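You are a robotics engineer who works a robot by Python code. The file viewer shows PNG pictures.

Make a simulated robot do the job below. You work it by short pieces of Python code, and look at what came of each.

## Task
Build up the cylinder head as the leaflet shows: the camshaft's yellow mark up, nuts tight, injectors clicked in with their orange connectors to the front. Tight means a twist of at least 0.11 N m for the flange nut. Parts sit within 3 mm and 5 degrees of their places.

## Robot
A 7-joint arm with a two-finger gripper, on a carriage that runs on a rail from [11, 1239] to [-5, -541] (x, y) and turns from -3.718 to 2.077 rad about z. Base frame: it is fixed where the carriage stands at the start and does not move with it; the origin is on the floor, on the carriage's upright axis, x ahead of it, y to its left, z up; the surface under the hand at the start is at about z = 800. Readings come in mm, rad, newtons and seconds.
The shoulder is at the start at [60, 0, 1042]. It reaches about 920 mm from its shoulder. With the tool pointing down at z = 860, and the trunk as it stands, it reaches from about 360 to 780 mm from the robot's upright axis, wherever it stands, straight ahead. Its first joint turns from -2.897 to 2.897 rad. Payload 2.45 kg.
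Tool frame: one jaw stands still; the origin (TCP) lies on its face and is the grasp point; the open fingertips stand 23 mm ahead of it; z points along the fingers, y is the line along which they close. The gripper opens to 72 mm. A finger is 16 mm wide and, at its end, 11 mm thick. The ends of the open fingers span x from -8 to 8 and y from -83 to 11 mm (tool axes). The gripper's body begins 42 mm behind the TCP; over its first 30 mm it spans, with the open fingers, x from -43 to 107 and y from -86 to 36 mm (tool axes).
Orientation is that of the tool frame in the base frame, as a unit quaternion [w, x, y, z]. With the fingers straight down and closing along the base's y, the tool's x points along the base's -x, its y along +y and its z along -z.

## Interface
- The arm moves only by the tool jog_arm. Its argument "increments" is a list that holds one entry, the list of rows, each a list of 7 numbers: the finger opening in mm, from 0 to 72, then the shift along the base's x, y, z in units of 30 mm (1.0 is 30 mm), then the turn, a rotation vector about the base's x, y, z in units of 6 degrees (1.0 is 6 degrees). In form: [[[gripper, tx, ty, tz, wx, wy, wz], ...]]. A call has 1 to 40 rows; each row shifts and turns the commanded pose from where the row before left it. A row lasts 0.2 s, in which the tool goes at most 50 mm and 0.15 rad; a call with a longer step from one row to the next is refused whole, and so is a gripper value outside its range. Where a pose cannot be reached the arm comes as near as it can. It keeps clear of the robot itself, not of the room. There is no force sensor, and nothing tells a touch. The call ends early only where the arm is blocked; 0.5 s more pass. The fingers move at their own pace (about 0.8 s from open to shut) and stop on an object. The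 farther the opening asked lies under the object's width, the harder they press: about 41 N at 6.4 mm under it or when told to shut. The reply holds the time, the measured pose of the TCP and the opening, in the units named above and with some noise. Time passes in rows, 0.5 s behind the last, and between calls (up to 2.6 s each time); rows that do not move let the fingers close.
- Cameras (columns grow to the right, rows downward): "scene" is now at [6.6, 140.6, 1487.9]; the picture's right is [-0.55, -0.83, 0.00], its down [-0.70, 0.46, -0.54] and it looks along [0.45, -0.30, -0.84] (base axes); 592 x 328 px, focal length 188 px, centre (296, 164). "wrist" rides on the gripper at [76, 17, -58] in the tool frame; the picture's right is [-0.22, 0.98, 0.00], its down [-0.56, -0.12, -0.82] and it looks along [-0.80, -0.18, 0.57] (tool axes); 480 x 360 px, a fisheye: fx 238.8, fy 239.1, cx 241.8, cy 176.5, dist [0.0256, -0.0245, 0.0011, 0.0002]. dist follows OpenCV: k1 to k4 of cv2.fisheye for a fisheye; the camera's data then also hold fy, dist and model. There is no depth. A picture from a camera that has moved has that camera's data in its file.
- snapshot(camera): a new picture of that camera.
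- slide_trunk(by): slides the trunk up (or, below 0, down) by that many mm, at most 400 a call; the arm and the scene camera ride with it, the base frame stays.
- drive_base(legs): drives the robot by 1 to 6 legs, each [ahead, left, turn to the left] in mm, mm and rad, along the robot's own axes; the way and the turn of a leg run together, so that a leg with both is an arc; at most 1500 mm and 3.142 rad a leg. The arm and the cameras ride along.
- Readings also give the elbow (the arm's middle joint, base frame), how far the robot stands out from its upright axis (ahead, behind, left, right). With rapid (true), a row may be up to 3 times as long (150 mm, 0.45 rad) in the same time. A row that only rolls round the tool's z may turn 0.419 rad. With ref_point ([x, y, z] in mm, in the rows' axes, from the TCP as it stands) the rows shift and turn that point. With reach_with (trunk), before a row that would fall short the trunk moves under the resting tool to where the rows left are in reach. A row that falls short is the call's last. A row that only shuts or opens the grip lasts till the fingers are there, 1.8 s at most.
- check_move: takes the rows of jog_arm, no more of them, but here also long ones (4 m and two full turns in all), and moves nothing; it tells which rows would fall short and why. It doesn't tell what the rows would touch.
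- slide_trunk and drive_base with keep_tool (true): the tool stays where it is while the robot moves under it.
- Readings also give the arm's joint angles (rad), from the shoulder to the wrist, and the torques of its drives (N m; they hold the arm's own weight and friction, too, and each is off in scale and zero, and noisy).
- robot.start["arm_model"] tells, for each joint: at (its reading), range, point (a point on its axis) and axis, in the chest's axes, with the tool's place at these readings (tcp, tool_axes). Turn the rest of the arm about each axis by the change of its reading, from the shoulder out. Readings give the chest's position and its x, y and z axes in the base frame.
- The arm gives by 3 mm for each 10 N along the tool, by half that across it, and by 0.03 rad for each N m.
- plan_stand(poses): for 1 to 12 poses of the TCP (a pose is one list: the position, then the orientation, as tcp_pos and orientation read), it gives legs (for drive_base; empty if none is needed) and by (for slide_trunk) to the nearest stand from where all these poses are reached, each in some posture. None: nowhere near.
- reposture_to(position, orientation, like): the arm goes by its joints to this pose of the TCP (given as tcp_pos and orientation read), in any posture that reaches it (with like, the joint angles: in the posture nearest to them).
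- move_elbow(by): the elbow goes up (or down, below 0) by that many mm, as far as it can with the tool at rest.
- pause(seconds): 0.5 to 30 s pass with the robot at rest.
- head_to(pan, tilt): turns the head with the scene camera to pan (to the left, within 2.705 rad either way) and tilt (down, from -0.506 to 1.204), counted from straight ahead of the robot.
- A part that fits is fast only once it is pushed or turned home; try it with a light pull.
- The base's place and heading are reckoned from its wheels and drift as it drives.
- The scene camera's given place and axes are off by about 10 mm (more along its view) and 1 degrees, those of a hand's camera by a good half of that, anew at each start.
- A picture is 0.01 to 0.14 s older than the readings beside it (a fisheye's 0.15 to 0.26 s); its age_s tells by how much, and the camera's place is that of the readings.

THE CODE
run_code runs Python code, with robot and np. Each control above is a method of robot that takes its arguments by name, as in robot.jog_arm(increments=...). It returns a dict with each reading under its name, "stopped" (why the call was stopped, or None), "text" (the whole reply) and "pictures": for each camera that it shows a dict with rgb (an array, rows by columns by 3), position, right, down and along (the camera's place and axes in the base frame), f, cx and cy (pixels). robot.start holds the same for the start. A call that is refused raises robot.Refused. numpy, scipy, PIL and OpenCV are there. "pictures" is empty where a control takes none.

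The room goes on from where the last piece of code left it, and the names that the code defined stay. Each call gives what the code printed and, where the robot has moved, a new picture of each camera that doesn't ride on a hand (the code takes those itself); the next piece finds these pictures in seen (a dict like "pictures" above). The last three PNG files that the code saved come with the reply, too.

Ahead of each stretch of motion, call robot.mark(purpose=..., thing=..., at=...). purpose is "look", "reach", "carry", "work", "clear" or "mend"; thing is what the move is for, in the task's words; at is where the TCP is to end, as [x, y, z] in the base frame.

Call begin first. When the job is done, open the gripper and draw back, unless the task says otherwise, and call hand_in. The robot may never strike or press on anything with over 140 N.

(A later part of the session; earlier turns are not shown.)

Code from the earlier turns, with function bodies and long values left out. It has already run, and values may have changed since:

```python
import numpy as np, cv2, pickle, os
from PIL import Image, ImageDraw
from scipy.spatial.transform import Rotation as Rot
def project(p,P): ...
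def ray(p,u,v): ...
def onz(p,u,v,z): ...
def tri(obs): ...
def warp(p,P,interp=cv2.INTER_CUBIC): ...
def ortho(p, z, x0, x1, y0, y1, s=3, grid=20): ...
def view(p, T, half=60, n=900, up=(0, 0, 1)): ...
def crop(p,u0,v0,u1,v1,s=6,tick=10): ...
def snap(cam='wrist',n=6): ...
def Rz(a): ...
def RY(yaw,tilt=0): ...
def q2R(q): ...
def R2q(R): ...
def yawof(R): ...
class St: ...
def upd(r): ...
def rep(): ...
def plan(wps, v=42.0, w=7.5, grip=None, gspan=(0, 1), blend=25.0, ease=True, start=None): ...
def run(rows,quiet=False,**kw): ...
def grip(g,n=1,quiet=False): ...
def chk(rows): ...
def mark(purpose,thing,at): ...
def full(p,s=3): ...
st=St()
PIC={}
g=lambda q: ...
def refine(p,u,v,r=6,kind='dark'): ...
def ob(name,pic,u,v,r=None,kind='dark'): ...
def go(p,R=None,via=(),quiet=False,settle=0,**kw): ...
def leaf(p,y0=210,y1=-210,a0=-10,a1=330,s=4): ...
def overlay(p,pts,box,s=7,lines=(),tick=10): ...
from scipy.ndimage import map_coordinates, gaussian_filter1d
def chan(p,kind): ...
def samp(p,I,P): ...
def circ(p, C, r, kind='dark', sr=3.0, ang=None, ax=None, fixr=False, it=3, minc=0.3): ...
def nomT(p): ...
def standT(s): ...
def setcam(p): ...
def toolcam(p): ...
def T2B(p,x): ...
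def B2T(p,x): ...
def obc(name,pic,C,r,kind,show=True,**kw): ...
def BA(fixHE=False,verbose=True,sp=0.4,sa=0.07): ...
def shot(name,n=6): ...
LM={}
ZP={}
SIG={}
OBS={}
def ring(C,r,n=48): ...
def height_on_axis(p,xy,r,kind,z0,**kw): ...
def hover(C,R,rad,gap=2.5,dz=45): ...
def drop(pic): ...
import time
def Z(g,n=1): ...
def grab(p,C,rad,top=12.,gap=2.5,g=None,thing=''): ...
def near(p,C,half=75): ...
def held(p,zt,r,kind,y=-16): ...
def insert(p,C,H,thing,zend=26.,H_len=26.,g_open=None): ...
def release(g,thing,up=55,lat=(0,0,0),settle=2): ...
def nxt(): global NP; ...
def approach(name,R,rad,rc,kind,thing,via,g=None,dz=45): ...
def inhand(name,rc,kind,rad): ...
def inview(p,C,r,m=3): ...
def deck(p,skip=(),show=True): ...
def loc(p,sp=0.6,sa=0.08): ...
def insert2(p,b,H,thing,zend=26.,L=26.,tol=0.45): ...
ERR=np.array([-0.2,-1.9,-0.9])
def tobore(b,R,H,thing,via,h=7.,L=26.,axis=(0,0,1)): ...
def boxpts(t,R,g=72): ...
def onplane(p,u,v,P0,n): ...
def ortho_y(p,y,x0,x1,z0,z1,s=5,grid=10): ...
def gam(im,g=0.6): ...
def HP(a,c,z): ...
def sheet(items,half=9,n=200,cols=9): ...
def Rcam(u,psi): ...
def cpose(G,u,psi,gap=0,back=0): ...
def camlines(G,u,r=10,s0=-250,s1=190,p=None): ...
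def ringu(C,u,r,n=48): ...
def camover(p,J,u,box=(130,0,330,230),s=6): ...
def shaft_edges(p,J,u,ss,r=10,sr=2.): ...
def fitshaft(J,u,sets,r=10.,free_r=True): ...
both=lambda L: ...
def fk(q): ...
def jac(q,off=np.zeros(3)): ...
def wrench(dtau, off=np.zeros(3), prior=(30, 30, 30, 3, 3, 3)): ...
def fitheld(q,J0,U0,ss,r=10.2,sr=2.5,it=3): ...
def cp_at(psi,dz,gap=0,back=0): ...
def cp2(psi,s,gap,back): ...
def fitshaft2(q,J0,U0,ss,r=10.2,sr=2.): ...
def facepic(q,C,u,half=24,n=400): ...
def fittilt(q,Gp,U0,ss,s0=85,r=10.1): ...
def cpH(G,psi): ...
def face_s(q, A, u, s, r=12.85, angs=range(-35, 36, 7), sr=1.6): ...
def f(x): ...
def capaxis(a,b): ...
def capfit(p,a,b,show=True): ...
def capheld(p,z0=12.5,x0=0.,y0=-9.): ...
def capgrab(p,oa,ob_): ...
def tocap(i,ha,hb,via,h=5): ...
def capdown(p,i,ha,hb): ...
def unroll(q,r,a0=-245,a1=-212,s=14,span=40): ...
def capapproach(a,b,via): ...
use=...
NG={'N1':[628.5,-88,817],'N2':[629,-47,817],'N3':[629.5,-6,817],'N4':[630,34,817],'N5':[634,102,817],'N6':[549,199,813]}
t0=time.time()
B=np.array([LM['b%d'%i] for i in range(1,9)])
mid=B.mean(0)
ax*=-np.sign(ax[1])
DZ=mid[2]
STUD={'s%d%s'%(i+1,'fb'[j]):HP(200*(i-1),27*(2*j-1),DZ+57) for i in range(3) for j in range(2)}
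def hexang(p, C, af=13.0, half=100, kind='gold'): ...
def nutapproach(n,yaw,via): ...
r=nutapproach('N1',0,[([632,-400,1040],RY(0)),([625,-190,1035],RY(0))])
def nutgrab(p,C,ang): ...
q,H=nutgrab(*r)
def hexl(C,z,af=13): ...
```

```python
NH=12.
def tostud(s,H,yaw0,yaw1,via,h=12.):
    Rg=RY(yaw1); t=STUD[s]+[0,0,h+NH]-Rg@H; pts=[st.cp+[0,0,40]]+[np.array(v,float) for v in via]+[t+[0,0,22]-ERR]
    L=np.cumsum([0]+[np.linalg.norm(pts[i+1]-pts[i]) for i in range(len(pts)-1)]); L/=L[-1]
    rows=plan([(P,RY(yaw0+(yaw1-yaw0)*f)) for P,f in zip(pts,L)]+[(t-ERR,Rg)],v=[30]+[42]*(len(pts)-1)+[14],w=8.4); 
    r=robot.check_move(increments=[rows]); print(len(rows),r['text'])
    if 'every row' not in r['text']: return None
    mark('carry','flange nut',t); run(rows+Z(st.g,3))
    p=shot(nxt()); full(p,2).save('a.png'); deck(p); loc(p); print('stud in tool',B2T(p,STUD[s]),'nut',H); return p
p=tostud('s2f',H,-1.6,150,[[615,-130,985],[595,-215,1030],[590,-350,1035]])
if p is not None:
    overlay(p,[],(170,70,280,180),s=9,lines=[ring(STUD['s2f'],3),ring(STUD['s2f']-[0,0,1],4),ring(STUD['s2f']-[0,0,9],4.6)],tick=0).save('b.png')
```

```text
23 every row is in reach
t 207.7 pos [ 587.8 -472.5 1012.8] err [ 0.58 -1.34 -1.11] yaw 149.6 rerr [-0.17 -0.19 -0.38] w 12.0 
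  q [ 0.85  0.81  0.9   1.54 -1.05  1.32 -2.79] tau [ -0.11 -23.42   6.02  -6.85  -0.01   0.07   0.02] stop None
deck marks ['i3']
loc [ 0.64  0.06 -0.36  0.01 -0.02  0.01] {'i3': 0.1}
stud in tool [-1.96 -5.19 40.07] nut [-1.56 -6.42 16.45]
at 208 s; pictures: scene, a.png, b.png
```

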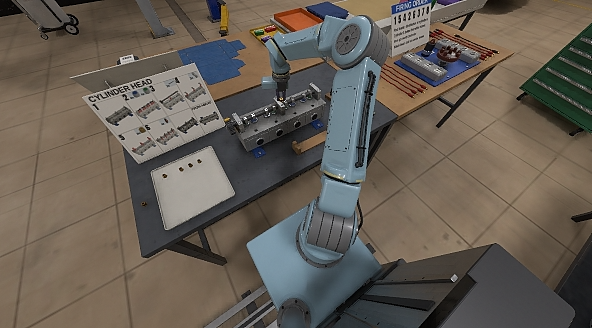

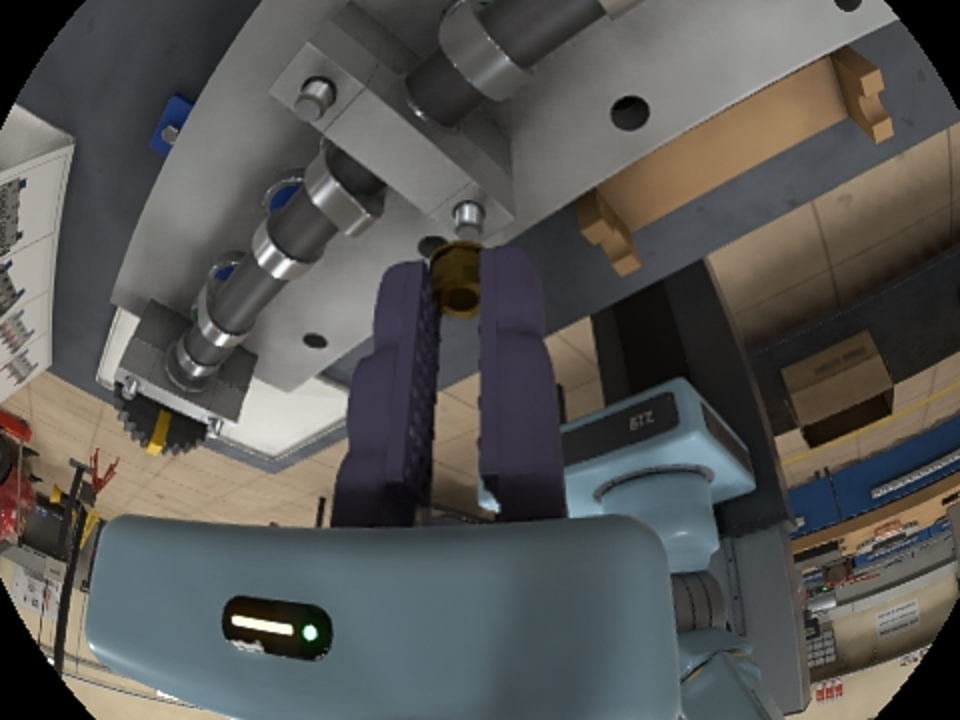

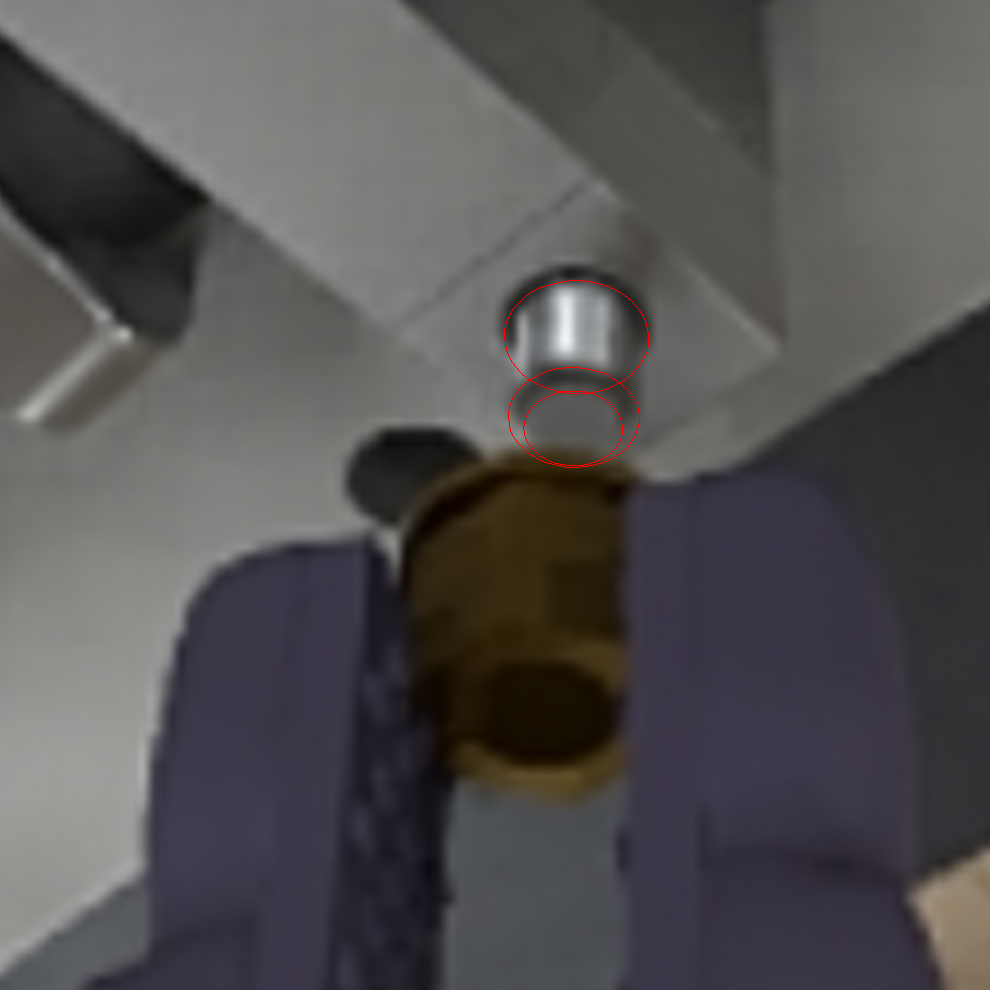

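```python
c=B2T(p,STUD['s2f']); d=p['T'][1]@np.array([c[0]-H[0],c[1]-H[1],0]); gap=c[2]-H[2]-NH; tau0=st.tau.copy(); e0=p['T'][0]-st.cp; base=st.cp+d
mark('carry','flange nut',p['T'][0]+d-[0,0,gap+3])
go(base-[0,0,gap+3.5],via=[(base-[0,0,gap-3],None)],v=[6,3],ease=False,settle=2)
print(wrench(st.tau-tau0),st.pos-st.cp-e0)
p=shot(nxt()); deck(p); loc(p); c=B2T(p,STUD['s2f']); print('stud in tool',c,'on by',H[2]+NH-c[2], circ(toolcam(p),H,4.2,'dark',sr=1.5))
overlay(p,[],(170,90,280,190),s=9,lines=[ring(STUD['s2f']-[0,0,9],4.6)],tick=0).save('b.png')
```

```text
t 209.0 pos [ 587.5 -473.4  997.3] err [ 1.25 -1.37 -1.49] yaw 149.6 rerr [-0.17 -0.19 -0.38] w 12.0 
  q [ 0.85  0.82  0.89  1.57 -1.06  1.28 -2.76] tau [ -0.35 -22.65   5.93  -7.02  -0.04   0.09  -0.04] stop None
[ 2.71 -0.48 -0.75  0.08  0.54  0.06] [ 0.69 -0.48 -0.22]
deck marks ['i1', 'i3']
loc [-0.6   0.89  0.08  0.01  0.02  0.  ] {'i1': 0.1, 'i3': 0.2}
stud in tool [-0.99 -6.28 24.92] on by 3.528752293746958 (array([-1.52, -6.36, 16.45]), 4.302060336299347, 0.11743182020938914, 0.8194444444444444)
at 209 s; pictures: scene, b.png
```

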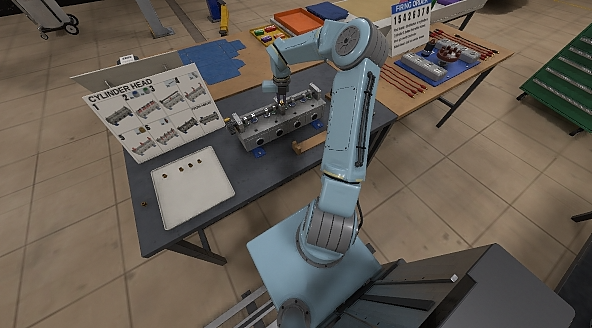

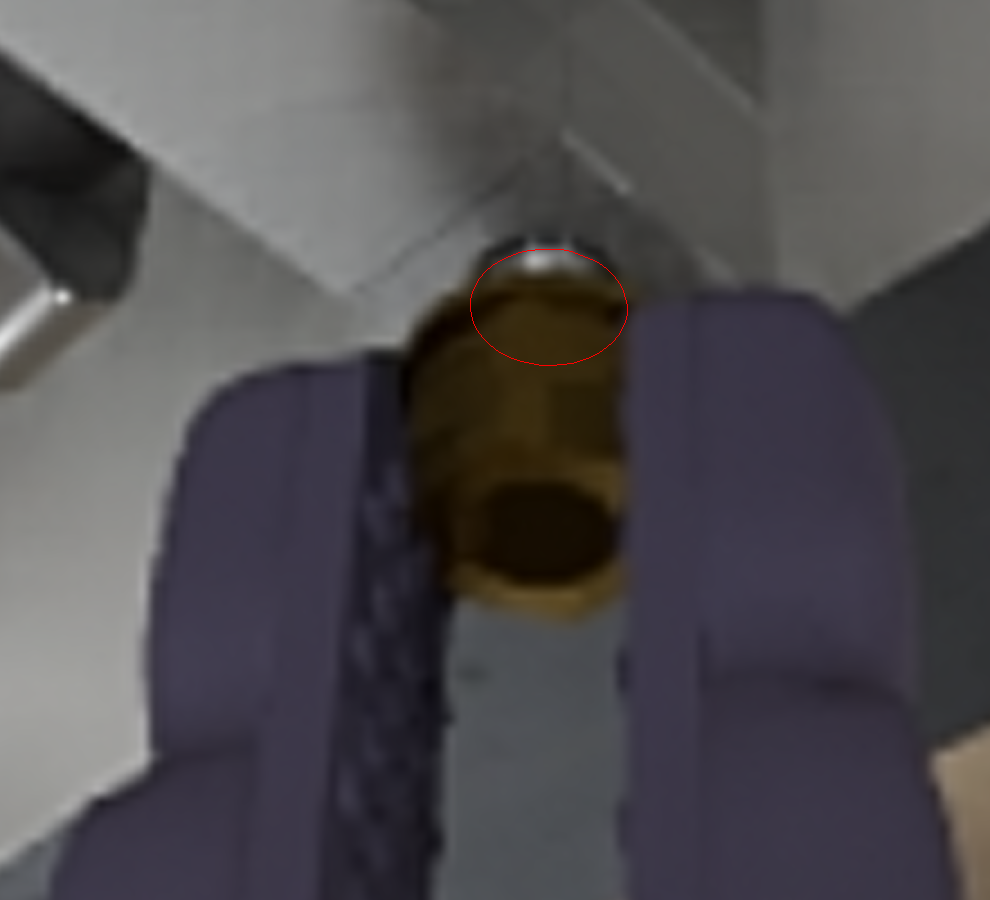

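```python
def nutstate(s,H,save=None):
    p=shot(nxt(),4); deck(p,show=False); 
    import io,contextlib
    with contextlib.redirect_stdout(io.StringIO()): loc(p)
    c=B2T(p,STUD[s]); o=circ(toolcam(p),H,4.2,'dark',sr=1.5); W=wrench(st.tau-tau0)
    print('yaw %.1f'%yawof(st.R),'on by %.2f'%(H[2]+NH-c[2]),'stud xy',c[:2],'nut',None if o is None else o[0][:2],'give',st.pos-st.cp-e0,'W',W,'tau7 %.2f'%st.tau[6],'q7 %.2f'%st.q[6],'w',st.w)
    if save: crop(p,170,90,280,190,s=6,tick=0).save(save)
    return p
mark('work','flange nut',st.pos-[0,0,4])
go(st.cp-[0,0,4],v=2,ease=False,settle=2,quiet=True); p=nutstate('s2f',H,'a.png')
```

```text
yaw 149.6 on by 5.07 stud xy [-1.02 -6.32] nut [-1.19 -6.32] give [ 0.09 -0.28  2.78] W [-2.09  1.11 -7.11 -0.13 -0.46  0.03] tau7 -0.01 q7 -2.76 w 12.0
at 210 s; pictures: scene, a.png
```

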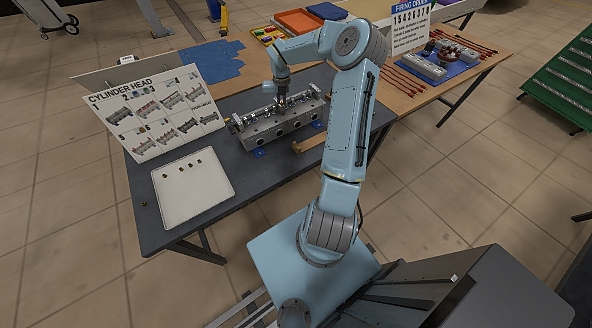

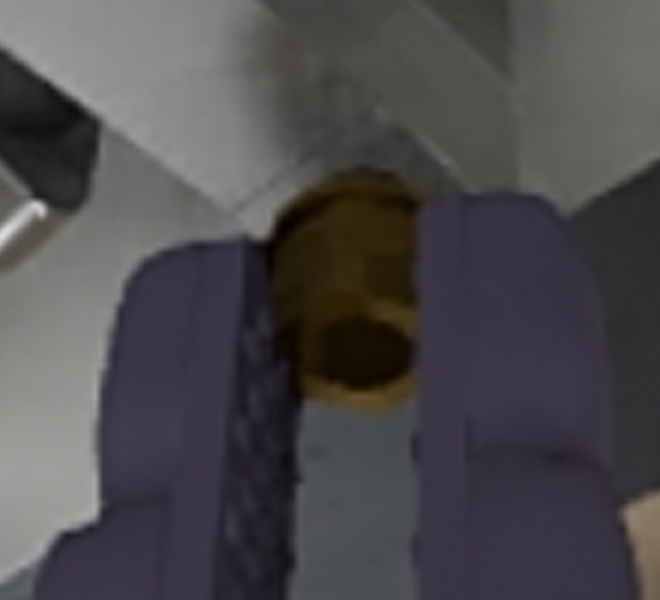

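```python
def roll(deg,Hx,dz=0.,step=20.,g=None,pre=(),post=0,ease=True):
    # turn about the vertical through the tool point Hx; deg<0 is clockwise from above
    n=max(1,int(np.ceil(abs(deg)/step))); wts=np.ones(n)
    if ease and n>=3:
        n+=1; wts=np.ones(n); wts[0]=wts[-1]=0.5
    wts/=wts.sum(); g=st.g if g is None else g
    ref=st.cR@np.array([Hx[0],Hx[1],0.]); A=st.cp+ref; zt=-st.cR[:,2]
    rows=[list(r) for r in pre]+[[float(g),0.,0.,float(dz*w/30)]+[float(x) for x in zt*deg*w/6] for w in wts]+Z(g,post)
    r=robot.jog_arm(increments=[rows],ref_point=[float(x) for x in ref])
    for row in rows:
        A=A+np.array(row[1:4])*30; st.cR=Rot.from_rotvec(np.radians(np.array(row[4:7])*6)).as_matrix()@st.cR; st.g=row[0]
    st.cp=A-st.cR@np.array([Hx[0],Hx[1],0.]); upd(r)
    if r['stopped']: print('STOPPED',r['text'])
    return r
Hn=np.array([-1.3,-6.35,16.3])
mark('work','flange nut',st.pos)
try: roll(-120,Hn,step=16,post=2)
except robot.Refused as ex: print('refused',ex)
p=nutstate('s2f',H,'a.png'); rep()
```

```text
yaw 29.9 on by 5.02 stud xy [-1.47 -6.19] nut [-1.27 -6.35] give [-1.25 -0.28  1.88] W [ 4.12 -2.36 -5.09  0.43  0.56 -0.02] tau7 0.02 q7 -0.82 w 12.0
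t 212.2 pos [ 583.3 -462.2  995.4] err [-0.7  -1.17  0.61] yaw 29.9 rerr [-0.03  0.11 -0.09] w 12.0 
  q [ 0.65  0.7   0.54  1.58 -0.72  1.15 -0.82] tau [ -0.64 -20.93   3.95  -6.55   0.1   -0.12   0.02] stop None
at 212 s; pictures: scene, a.png
```

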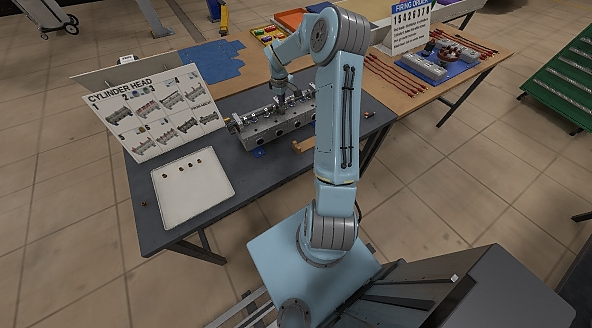

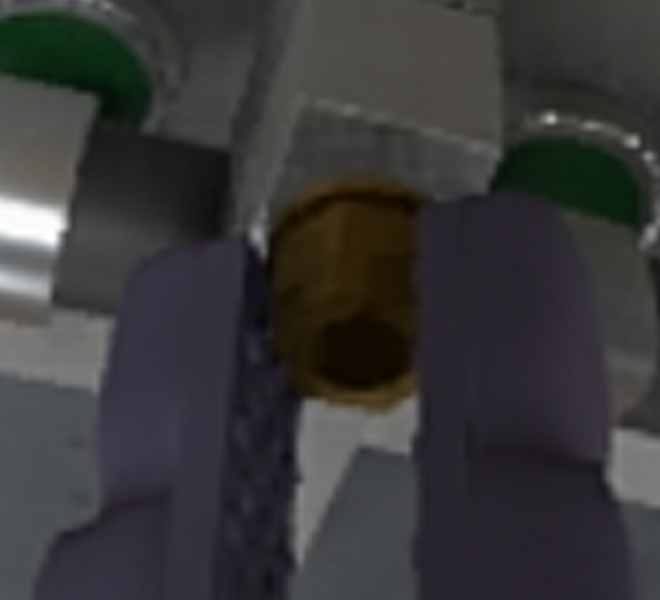

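```python
roll(-180,Hn,dz=-0.6,step=20,post=2); p=nutstate('s2f',H,'a.png'); rep(); full(p,2).save('b.png')
```

```text
Traceback (most recent call last):
  File "code87", line 2, in <module>
    roll(-180,Hn,dz=-0.6,step=20,post=2); p=nutstate('s2f',H,'a.png'); rep(); full(p,2).save('b.png')
    ~~~~^^^^^^^^^^^^^^^^^^^^^^^^^^^^^^^^
  File "code86", line 10, in roll
    r=robot.jog_arm(increments=[rows],ref_point=[float(x) for x in ref])
Refused: row 2 steps farther than a row can; nothing moved
at 212 s; pictures: scene
```

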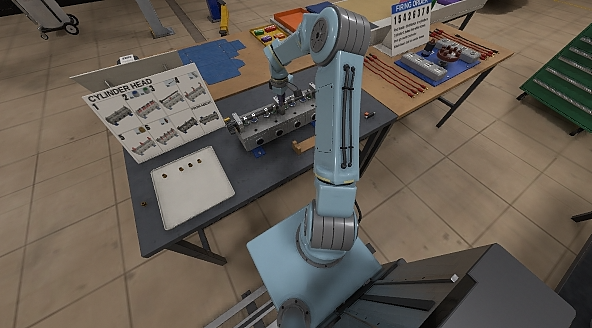

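```python
roll(-180,Hn,dz=-0.6,step=15,post=2); p=nutstate('s2f',H,'a.png'); rep(); full(p,2).save('b.png')
```

```text
yaw -150.0 on by 5.76 stud xy [-1.19 -6.66] nut [-1.4  -6.37] give [-0.06 -0.08  1.88] W [ 0.58 -6.01 -0.09  1.02  0.33 -0.09] tau7 0.01 q7 1.86 w 12.0
t 215.3 pos [ 593.1 -471.7  994.8] err [ 0.5  -0.97  0.61] yaw -150.0 rerr [-0.08 -0.14  0.02] w 12.0 
  q [ 0.18  0.68 -0.23  1.54 -0.13  1.11  1.86] tau [ -1.23 -21.96   0.07  -6.84   0.23   0.28   0.01] stop None
at 215 s; pictures: scene, a.png, b.png
```

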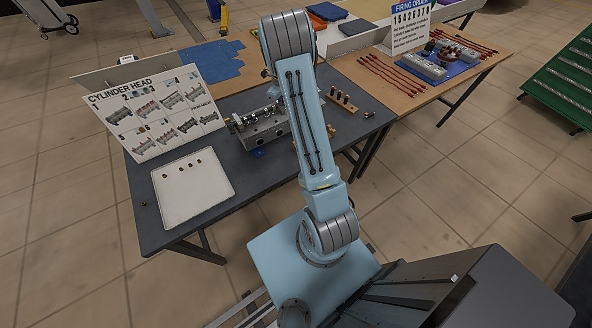

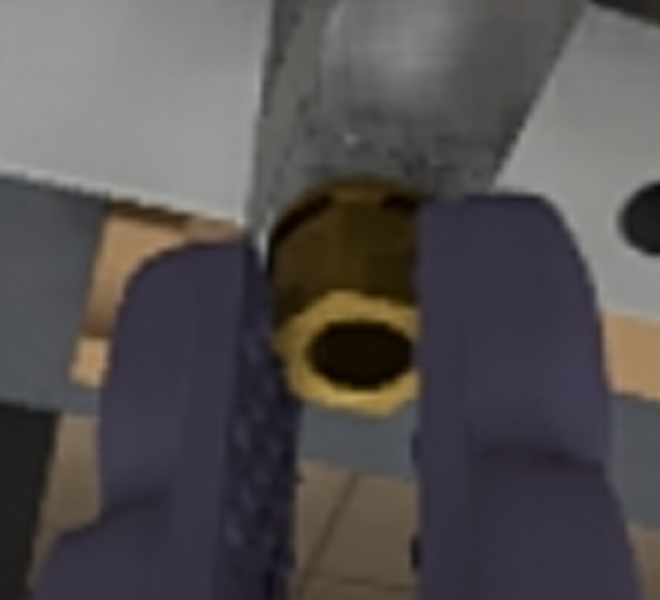

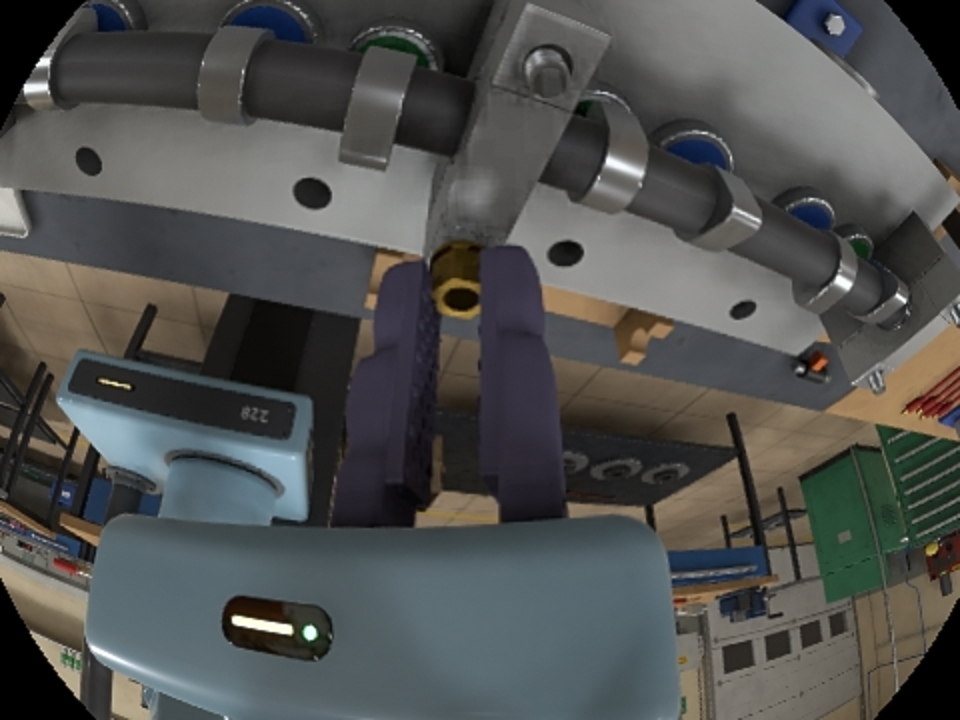

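```python
roll(-60,Hn,dz=-0.2,step=15,post=1); p=nutstate('s2f',H)
Hs=np.array([0.,-6.35,16.3]); GAP=2.4
def shift_rows(d,g,n=1): return [[float(g)]+[float(x) for x in np.asarray(d)/30/n]+[0.,0.,0.]]*n
def regrip(s,Hfrom,back=360.,dz=0.):
    # open, stand off, roll back, close again centred on the nut
    mark('work','flange nut',st.pos)
    Ho=Hs-[0,GAP,0]; d=st.cR@np.array([Hfrom[0]-Ho[0],Hfrom[1]-Ho[1],0])+[0,0,dz]
    rows=Z(20)+shift_rows(d,20); run(rows,quiet=True)
    roll(back,Ho,step=12.8)
    run(shift_rows(st.cR@np.array([0,-GAP+0.3,0]),20)+Z(20)+Z(0),quiet=True)
regrip('s2f',Hn,dz=0.6)
p=nutstate('s2f',np.array([0,-6.35,15.5]),'a.png'); rep()
```

```text
yaw 150.0 on by 6.80 stud xy [-3.09 -6.37] nut [-1.3  -6.39] give [0.29 0.72 1.88] W [-2.15 -9.21  1.22  1.17 -0.21 -0.16] tau7 0.04 q7 2.72 w 12.0
yaw 149.7 on by 5.90 stud xy [ 0.02 -6.36] nut [-0.42 -6.68] give [0.57 0.93 1.68] W [ 2.56 -0.57 -0.77 -0.05  0.57 -0.  ] tau7 0.02 q7 -2.75 w 12.1
t 225.4 pos [ 586.1 -471.6  995. ] err [1.13 0.04 0.41] yaw 149.7 rerr [-0.2  -0.3  -0.27] w 12.1 
  q [ 0.86  0.83  0.89  1.57 -1.07  1.28 -2.75] tau [ -0.25 -22.78   5.7   -7.03  -0.12   0.15   0.02] stop None
at 225 s; pictures: scene, a.png
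```

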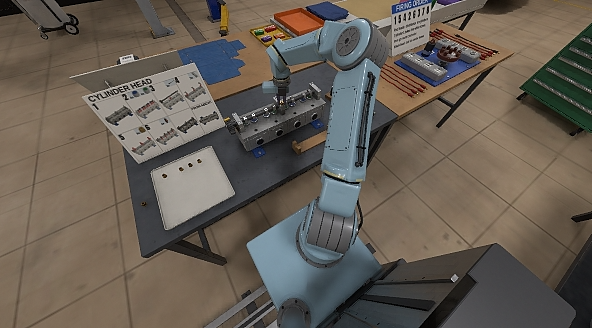

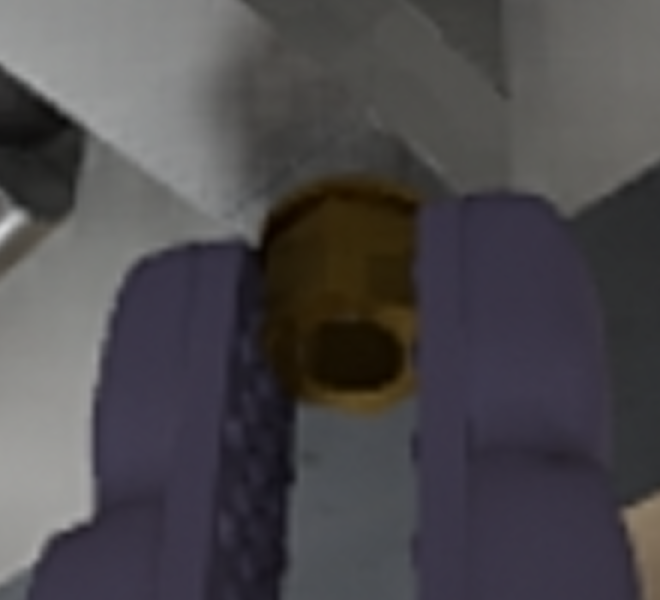

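```python
upd(robot.pause(seconds=0.5)); p=nutstate('s2f',np.array([0,-6.35,15.5]),'a.png')
def nuttop(p,s,z0=979.):
    X,r=height_on_axis(p,STUD[s][:2],4.2,'dark',z0,sr=2.2); return X,r
for n in list(PIC)[-8:]:
    q=PIC[n]; X,r=nuttop(q,'s2f',q['T'][0][2]-16); print(n,'tcp z %.2f'%q['T'][0][2],'top',X-[*STUD['s2f'][:2],0],'r %.2f'%r,'tool',B2T(q,X),[k for k in OBS if n in OBS[k]],q['d'][:3])
im=Image.new('RGB',(1500,750)); im.paste(crop(PIC[list(PIC)[-6]],190,80,290,180,s=7.5),(0,0)); im.paste(crop(p,190,80,290,180,s=7.5),(750,0)); im.save('b.png')
```

```text
yaw 149.7 on by 5.98 stud xy [ 0.04 -6.02] nut [-0.33 -6.48] give [0.57 0.93 1.68] W [-1.44 -0.48 -0.55 -0.08 -0.24 -0.01] tau7 0.03 q7 -2.75 w 12.1
w73 tcp z 1012.64 top [  0.85   0.81 996.2 ] r 4.28 tool [-1.51 -6.3  16.43] ['i3'] [ 0.64  0.06 -0.36]
w74 tcp z 997.49 top [ -0.07  -0.07 981.55] r 4.26 tool [-0.97 -6.18 15.93] ['i1', 'i3'] [-0.6   0.89  0.08]
w75 tcp z 995.94 top [ -0.06  -0.06 979.68] r 4.36 tool [-1.   -6.25 16.26] ['i1', 'i3'] [ 0.4   0.45 -0.26]
w76 tcp z 996.00 top [  0.05  -0.2  979.41] r 4.37 tool [-1.41 -6.38 16.58] ['i1', 'i2', 'i3'] [ 0.64 -0.51  0.25]
w77 tcp z 995.25 top [  0.08  -0.32 978.91] r 4.30 tool [-1.28 -6.34 16.34] ['i1', 'i2', 'i3', 'i4'] [-0.68  0.15  0.48]
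w78 tcp z 994.21 top [  0.36   0.34 976.22] r 4.50 tool [-2.94 -6.85 17.99] ['i3'] [ 1.69 -0.61 -1.15]
w79 tcp z 994.17 top [  0.14   0.13 979.15] r 4.26 tool [ 0.12 -6.53 15.02] ['i3'] [ 0.49 -0.04 -0.31]
w80 tcp z 994.09 top [  0.24   0.23 979.03] r 4.33 tool [ 0.17 -6.33 15.04] ['i3'] [ 0.66  0.26 -0.39]
at 226 s; pictures: scene, a.png, b.png
```

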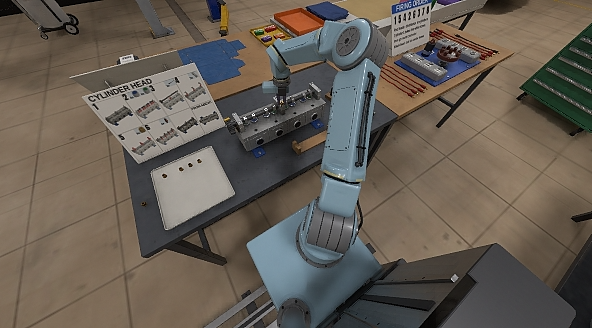

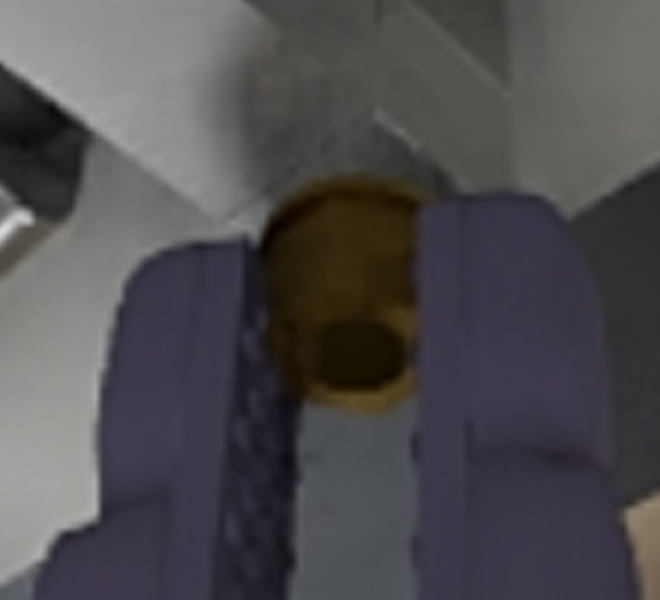

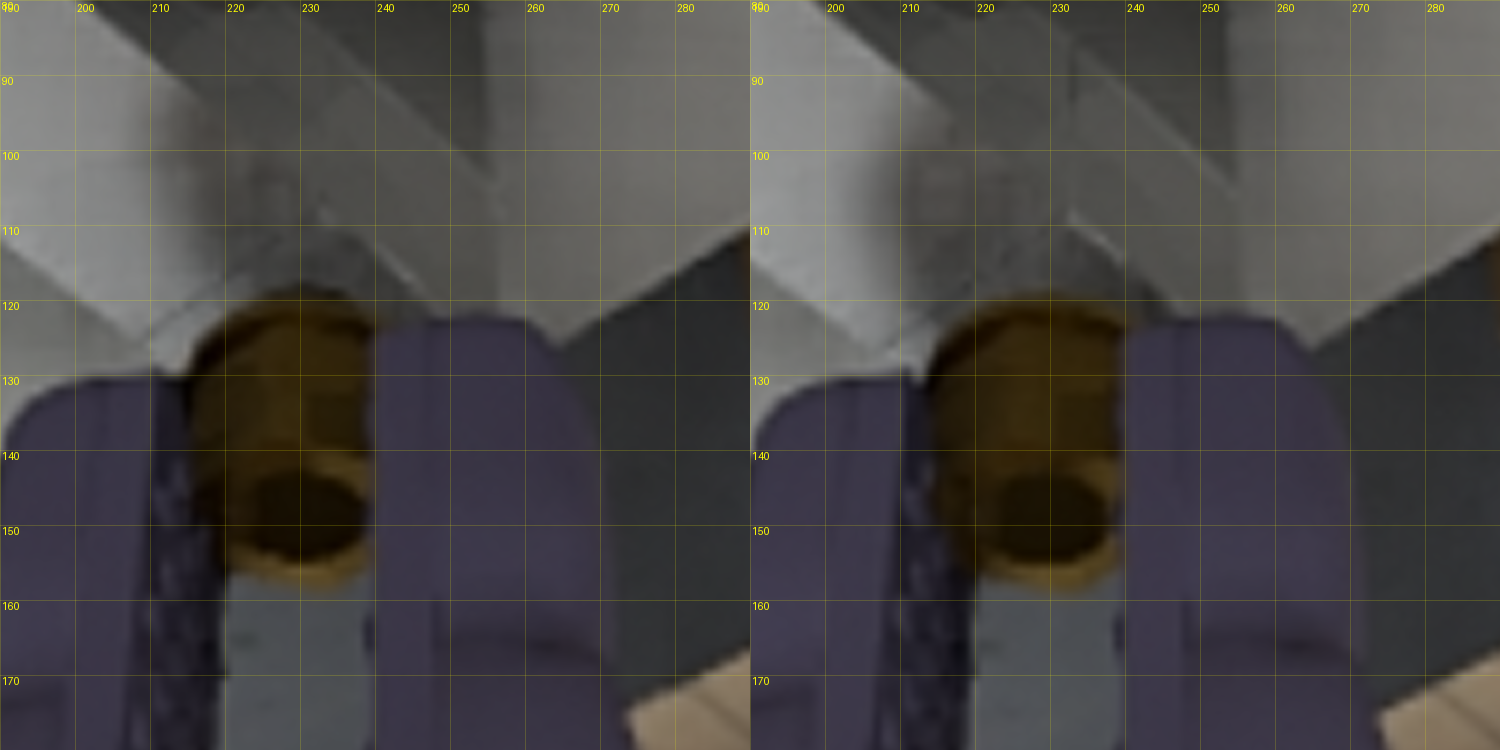

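```python
def nutstate(s,zt=15.3,save=None):
    p=shot(nxt(),4); deck(p,show=False)
    import io,contextlib
    with contextlib.redirect_stdout(io.StringIO()): loc(p)
    try: X,r=nuttop(p,s,p['T'][0][2]-zt)
    except Exception as ex: X,r=np.full(3,np.nan),0
    print('yaw %.1f'%yawof(st.R),'top %.2f'%X[2],'r %.2f'%r,'tool',B2T(p,X),'tcpz %.2f'%p['T'][0][2],'err',st.pos-st.cp,'tau7 %.2f'%st.tau[6],'tau2 %.1f'%st.tau[1],'q7 %.2f'%st.q[6],'w',st.w,[k for k in OBS if p['name'] in OBS[k]])
    if save: crop(p,170,90,280,190,s=6,tick=0).save(save)
    p['top']=X; return p
mark('work','flange nut',st.pos-[0,0,1.2])
Hn=np.array([0.1,-6.35,15.])
roll(-360,Hn,dz=-2.2,step=16,post=2); p=nutstate('s2f',save='a.png')
```

```text
yaw 149.6 top 977.20 r 3.75 tool [-0.   -6.1  14.54] tcpz 991.74 err [ 0.63 -0.16 -0.49] tau7 0.03 tau2 -22.7 q7 2.73 w 12.1 ['i3']
at 231 s; pictures: scene, a.png
```

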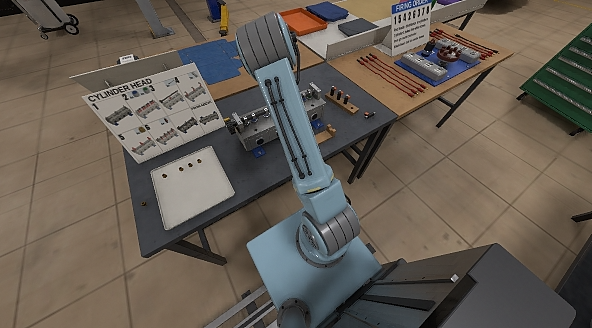

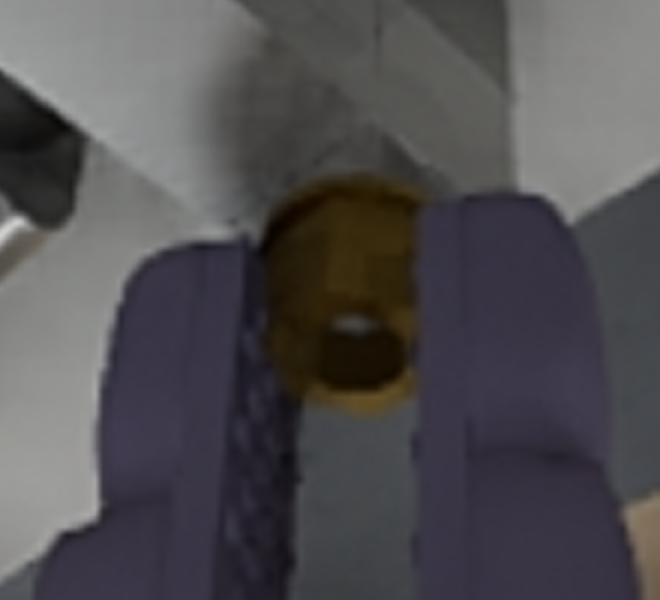

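```python
regrip('s2f',Hn,back=300,dz=0); p=nutstate('s2f'); Hn=np.array([0.,-6.35,15.])
def step(deg,pitch=2.2):
    roll(deg,Hn,dz=deg/360*pitch,step=15,ease=False); e=Rot.from_matrix(st.R@st.cR.T).as_rotvec()
    print('yaw %.1f'%yawof(st.cR),'tau7 %.2f'%st.tau[6],'yawerr %.2f'%np.degrees(e[2]),'w',st.w,'z %.1f'%st.pos[2],'errz %.1f'%(st.pos-st.cp)[2]); return st.tau[6]
t=step(-60)
for k in range(8):
    if abs(t)>0.13: break
    t=step(-30)
p=nutstate('s2f',save='a.png')
```

```text
yaw 89.6 top 977.75 r 4.28 tool [ 0.72 -6.39 13.84] tcpz 991.62 err [ 1.41 -0.31 -1.19] tau7 0.03 tau2 -23.0 q7 -1.76 w 11.8 ['i2']
yaw 30.0 tau7 -0.03 yawerr -0.45 w 11.8 z 991.6 errz -0.4
yaw 0.0 tau7 0.04 yawerr -0.46 w 11.8 z 991.6 errz -0.2
yaw -30.0 tau7 0.00 yawerr -0.38 w 11.8 z 990.7 errz -1.0
yaw -60.0 tau7 0.01 yawerr -0.16 w 11.8 z 991.7 errz 0.2
yaw -90.0 tau7 0.04 yawerr -0.65 w 11.8 z 990.5 errz -0.8
yaw -120.0 tau7 0.00 yawerr -0.16 w 11.8 z 990.3 errz -0.8
yaw -150.0 tau7 0.05 yawerr -0.57 w 11.8 z 990.6 errz -0.3
yaw -180.0 tau7 0.07 yawerr -0.57 w 11.8 z 990.5 errz -0.2
yaw 150.0 tau7 0.02 yawerr -0.27 w 11.8 z 990.7 errz 0.1
yaw 149.7 top 976.86 r 3.34 tool [ 0.23 -5.72 13.27] tcpz 990.13 err [0.74 0.29 0.15] tau7 0.02 tau2 -22.1 q7 2.72 w 11.8 ['i3']
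at 246 s; pictures: scene, a.png
```

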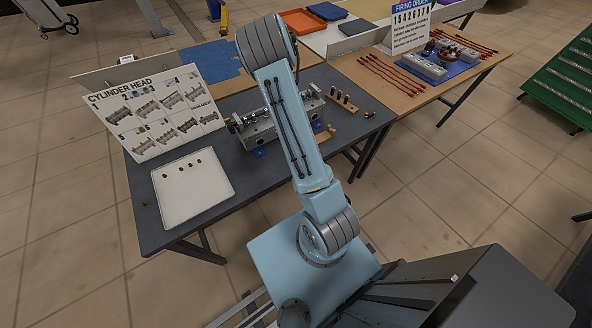

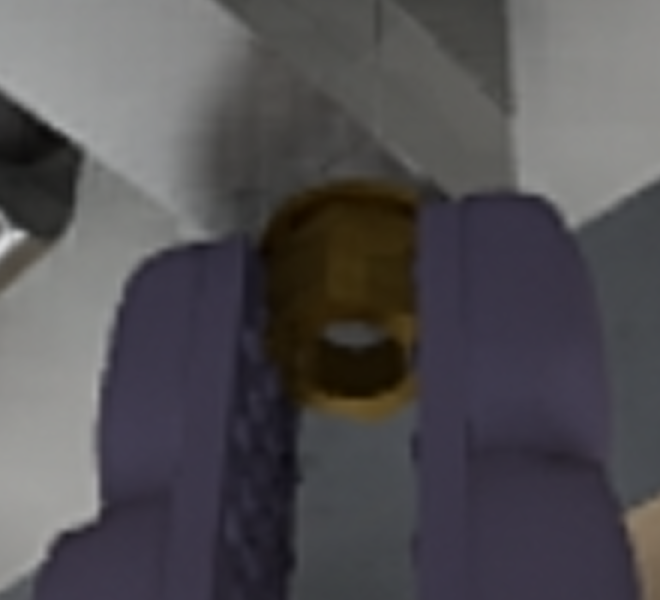

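```python
TOT=1020
regrip('s2f',Hn,back=360,dz=0.3); p=nutstate('s2f',14)
t=step(-60,1.25); TOT+=60
for k in range(10):
    if abs(t)>0.13: break
    t=step(-30,1.25); TOT+=30
print(TOT); p=nutstate('s2f',14,save='a.png')
```

```text
yaw 149.7 top 976.06 r 4.10 tool [ 0.43 -6.23 13.01] tcpz 989.08 err [ 1.59 -0.75 -2.15] tau7 -0.07 tau2 -23.3 q7 -2.74 w 12.0 ['i1', 'i3']
yaw 90.0 tau7 0.05 yawerr -0.49 w 12.0 z 989.3 errz -1.3
yaw 60.0 tau7 0.00 yawerr -0.16 w 12.0 z 989.6 errz -0.9
yaw 30.0 tau7 0.03 yawerr -0.34 w 12.0 z 988.8 errz -1.6
yaw 0.0 tau7 0.05 yawerr -0.57 w 12.0 z 988.9 errz -1.4
yaw -30.0 tau7 -0.05 yawerr -0.27 w 12.0 z 988.7 errz -1.5
yaw -60.0 tau7 0.01 yawerr -0.67 w 12.0 z 989.2 errz -0.9
yaw -90.0 tau7 -0.03 yawerr -0.49 w 12.0 z 988.9 errz -1.1
yaw -120.0 tau7 -0.05 yawerr -0.51 w 12.0 z 988.0 errz -1.9
yaw -150.0 tau7 -0.02 yawerr -0.34 w 12.0 z 989.4 errz -0.4
yaw -180.0 tau7 -0.04 yawerr -0.46 w 12.0 z 988.8 errz -0.9
yaw 150.0 tau7 -0.03 yawerr -0.38 w 12.0 z 987.7 errz -1.9
1380
yaw 149.6 top 971.84 r 4.17 tool [-1.43 -6.61 14.6 ] tcpz 986.45 err [ 1.09 -0.05 -1.9 ] tau7 -0.03 tau2 -22.6 q7 2.74 w 12.0 ['i3']
at 264 s; pictures: scene, a.png
```

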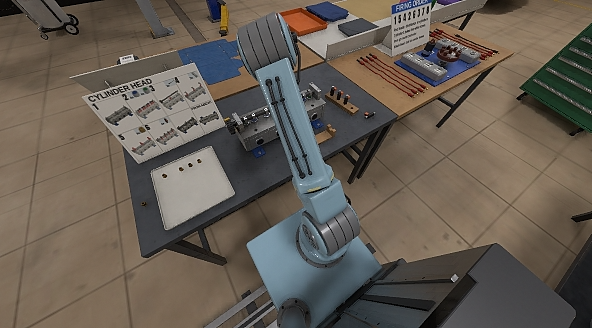

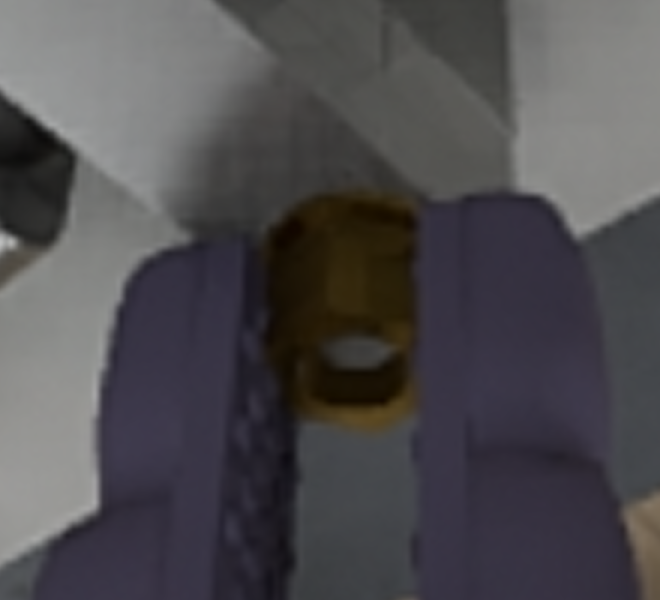

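```python
upd(robot.pause(seconds=0.5)); rep(); p=nutstate('s2f',13)
def nutview(p,s,top,box=(195,100,265,175)):
    S=STUD[s]; C=np.array([S[0],S[1],top])
    im=gam(crop(p,*box,s=8,tick=0),0.55); d=ImageDraw.Draw(im)
    for L,col in [(ring(C,4.2),(255,0,0)),(ring(S,3.0),(0,255,255)),(ring(S-[0,0,9],8.5),(0,255,0))]:
        uv=(project(p,L)-box[:2])*8
        for x in uv: d.point(tuple(x),fill=col); d.point((x[0]+1,x[1]),fill=col)
    d.text((2,2),'%s top %.1f'%(p['name'],top),fill=(255,255,0)); return im
L=list(PIC)[-8:]; print(L)
im=Image.new('RGB',(1680,1200))
for i,(n,top) in enumerate([('w80',979.05),('w81',977.2),('w83',976.4),('w84',976.2),(L[-1],975.6),(L[-1],974.6)]): im.paste(nutview(PIC[n],'s2f',top),(560*(i%3),600*(i//3)))
im.save('a.png'); full(p,3).save('b.png')
```

```text
t 264.7 pos [ 585.6 -472.   987.7] err [ 0.99 -0.05 -1.9 ] yaw 149.5 rerr [-0.06 -0.22 -0.49] w 12.0 
  q [ 0.02  0.71 -0.49  1.58  0.08  1.11  2.74] tau [  1.35 -21.9   -3.22  -6.28  -0.25   0.08  -0.01] stop None
yaw 149.5 top 975.24 r 4.11 tool [ 0.26 -6.16 13.08] tcpz 988.31 err [ 0.99 -0.05 -1.9 ] tau7 -0.01 tau2 -21.9 q7 2.74 w 12.0 ['i3']
['w79', 'w80', 'w81', 'w82', 'w83', 'w84', 'w85', 'w86']
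at 265 s; pictures: scene, a.png, b.png
```

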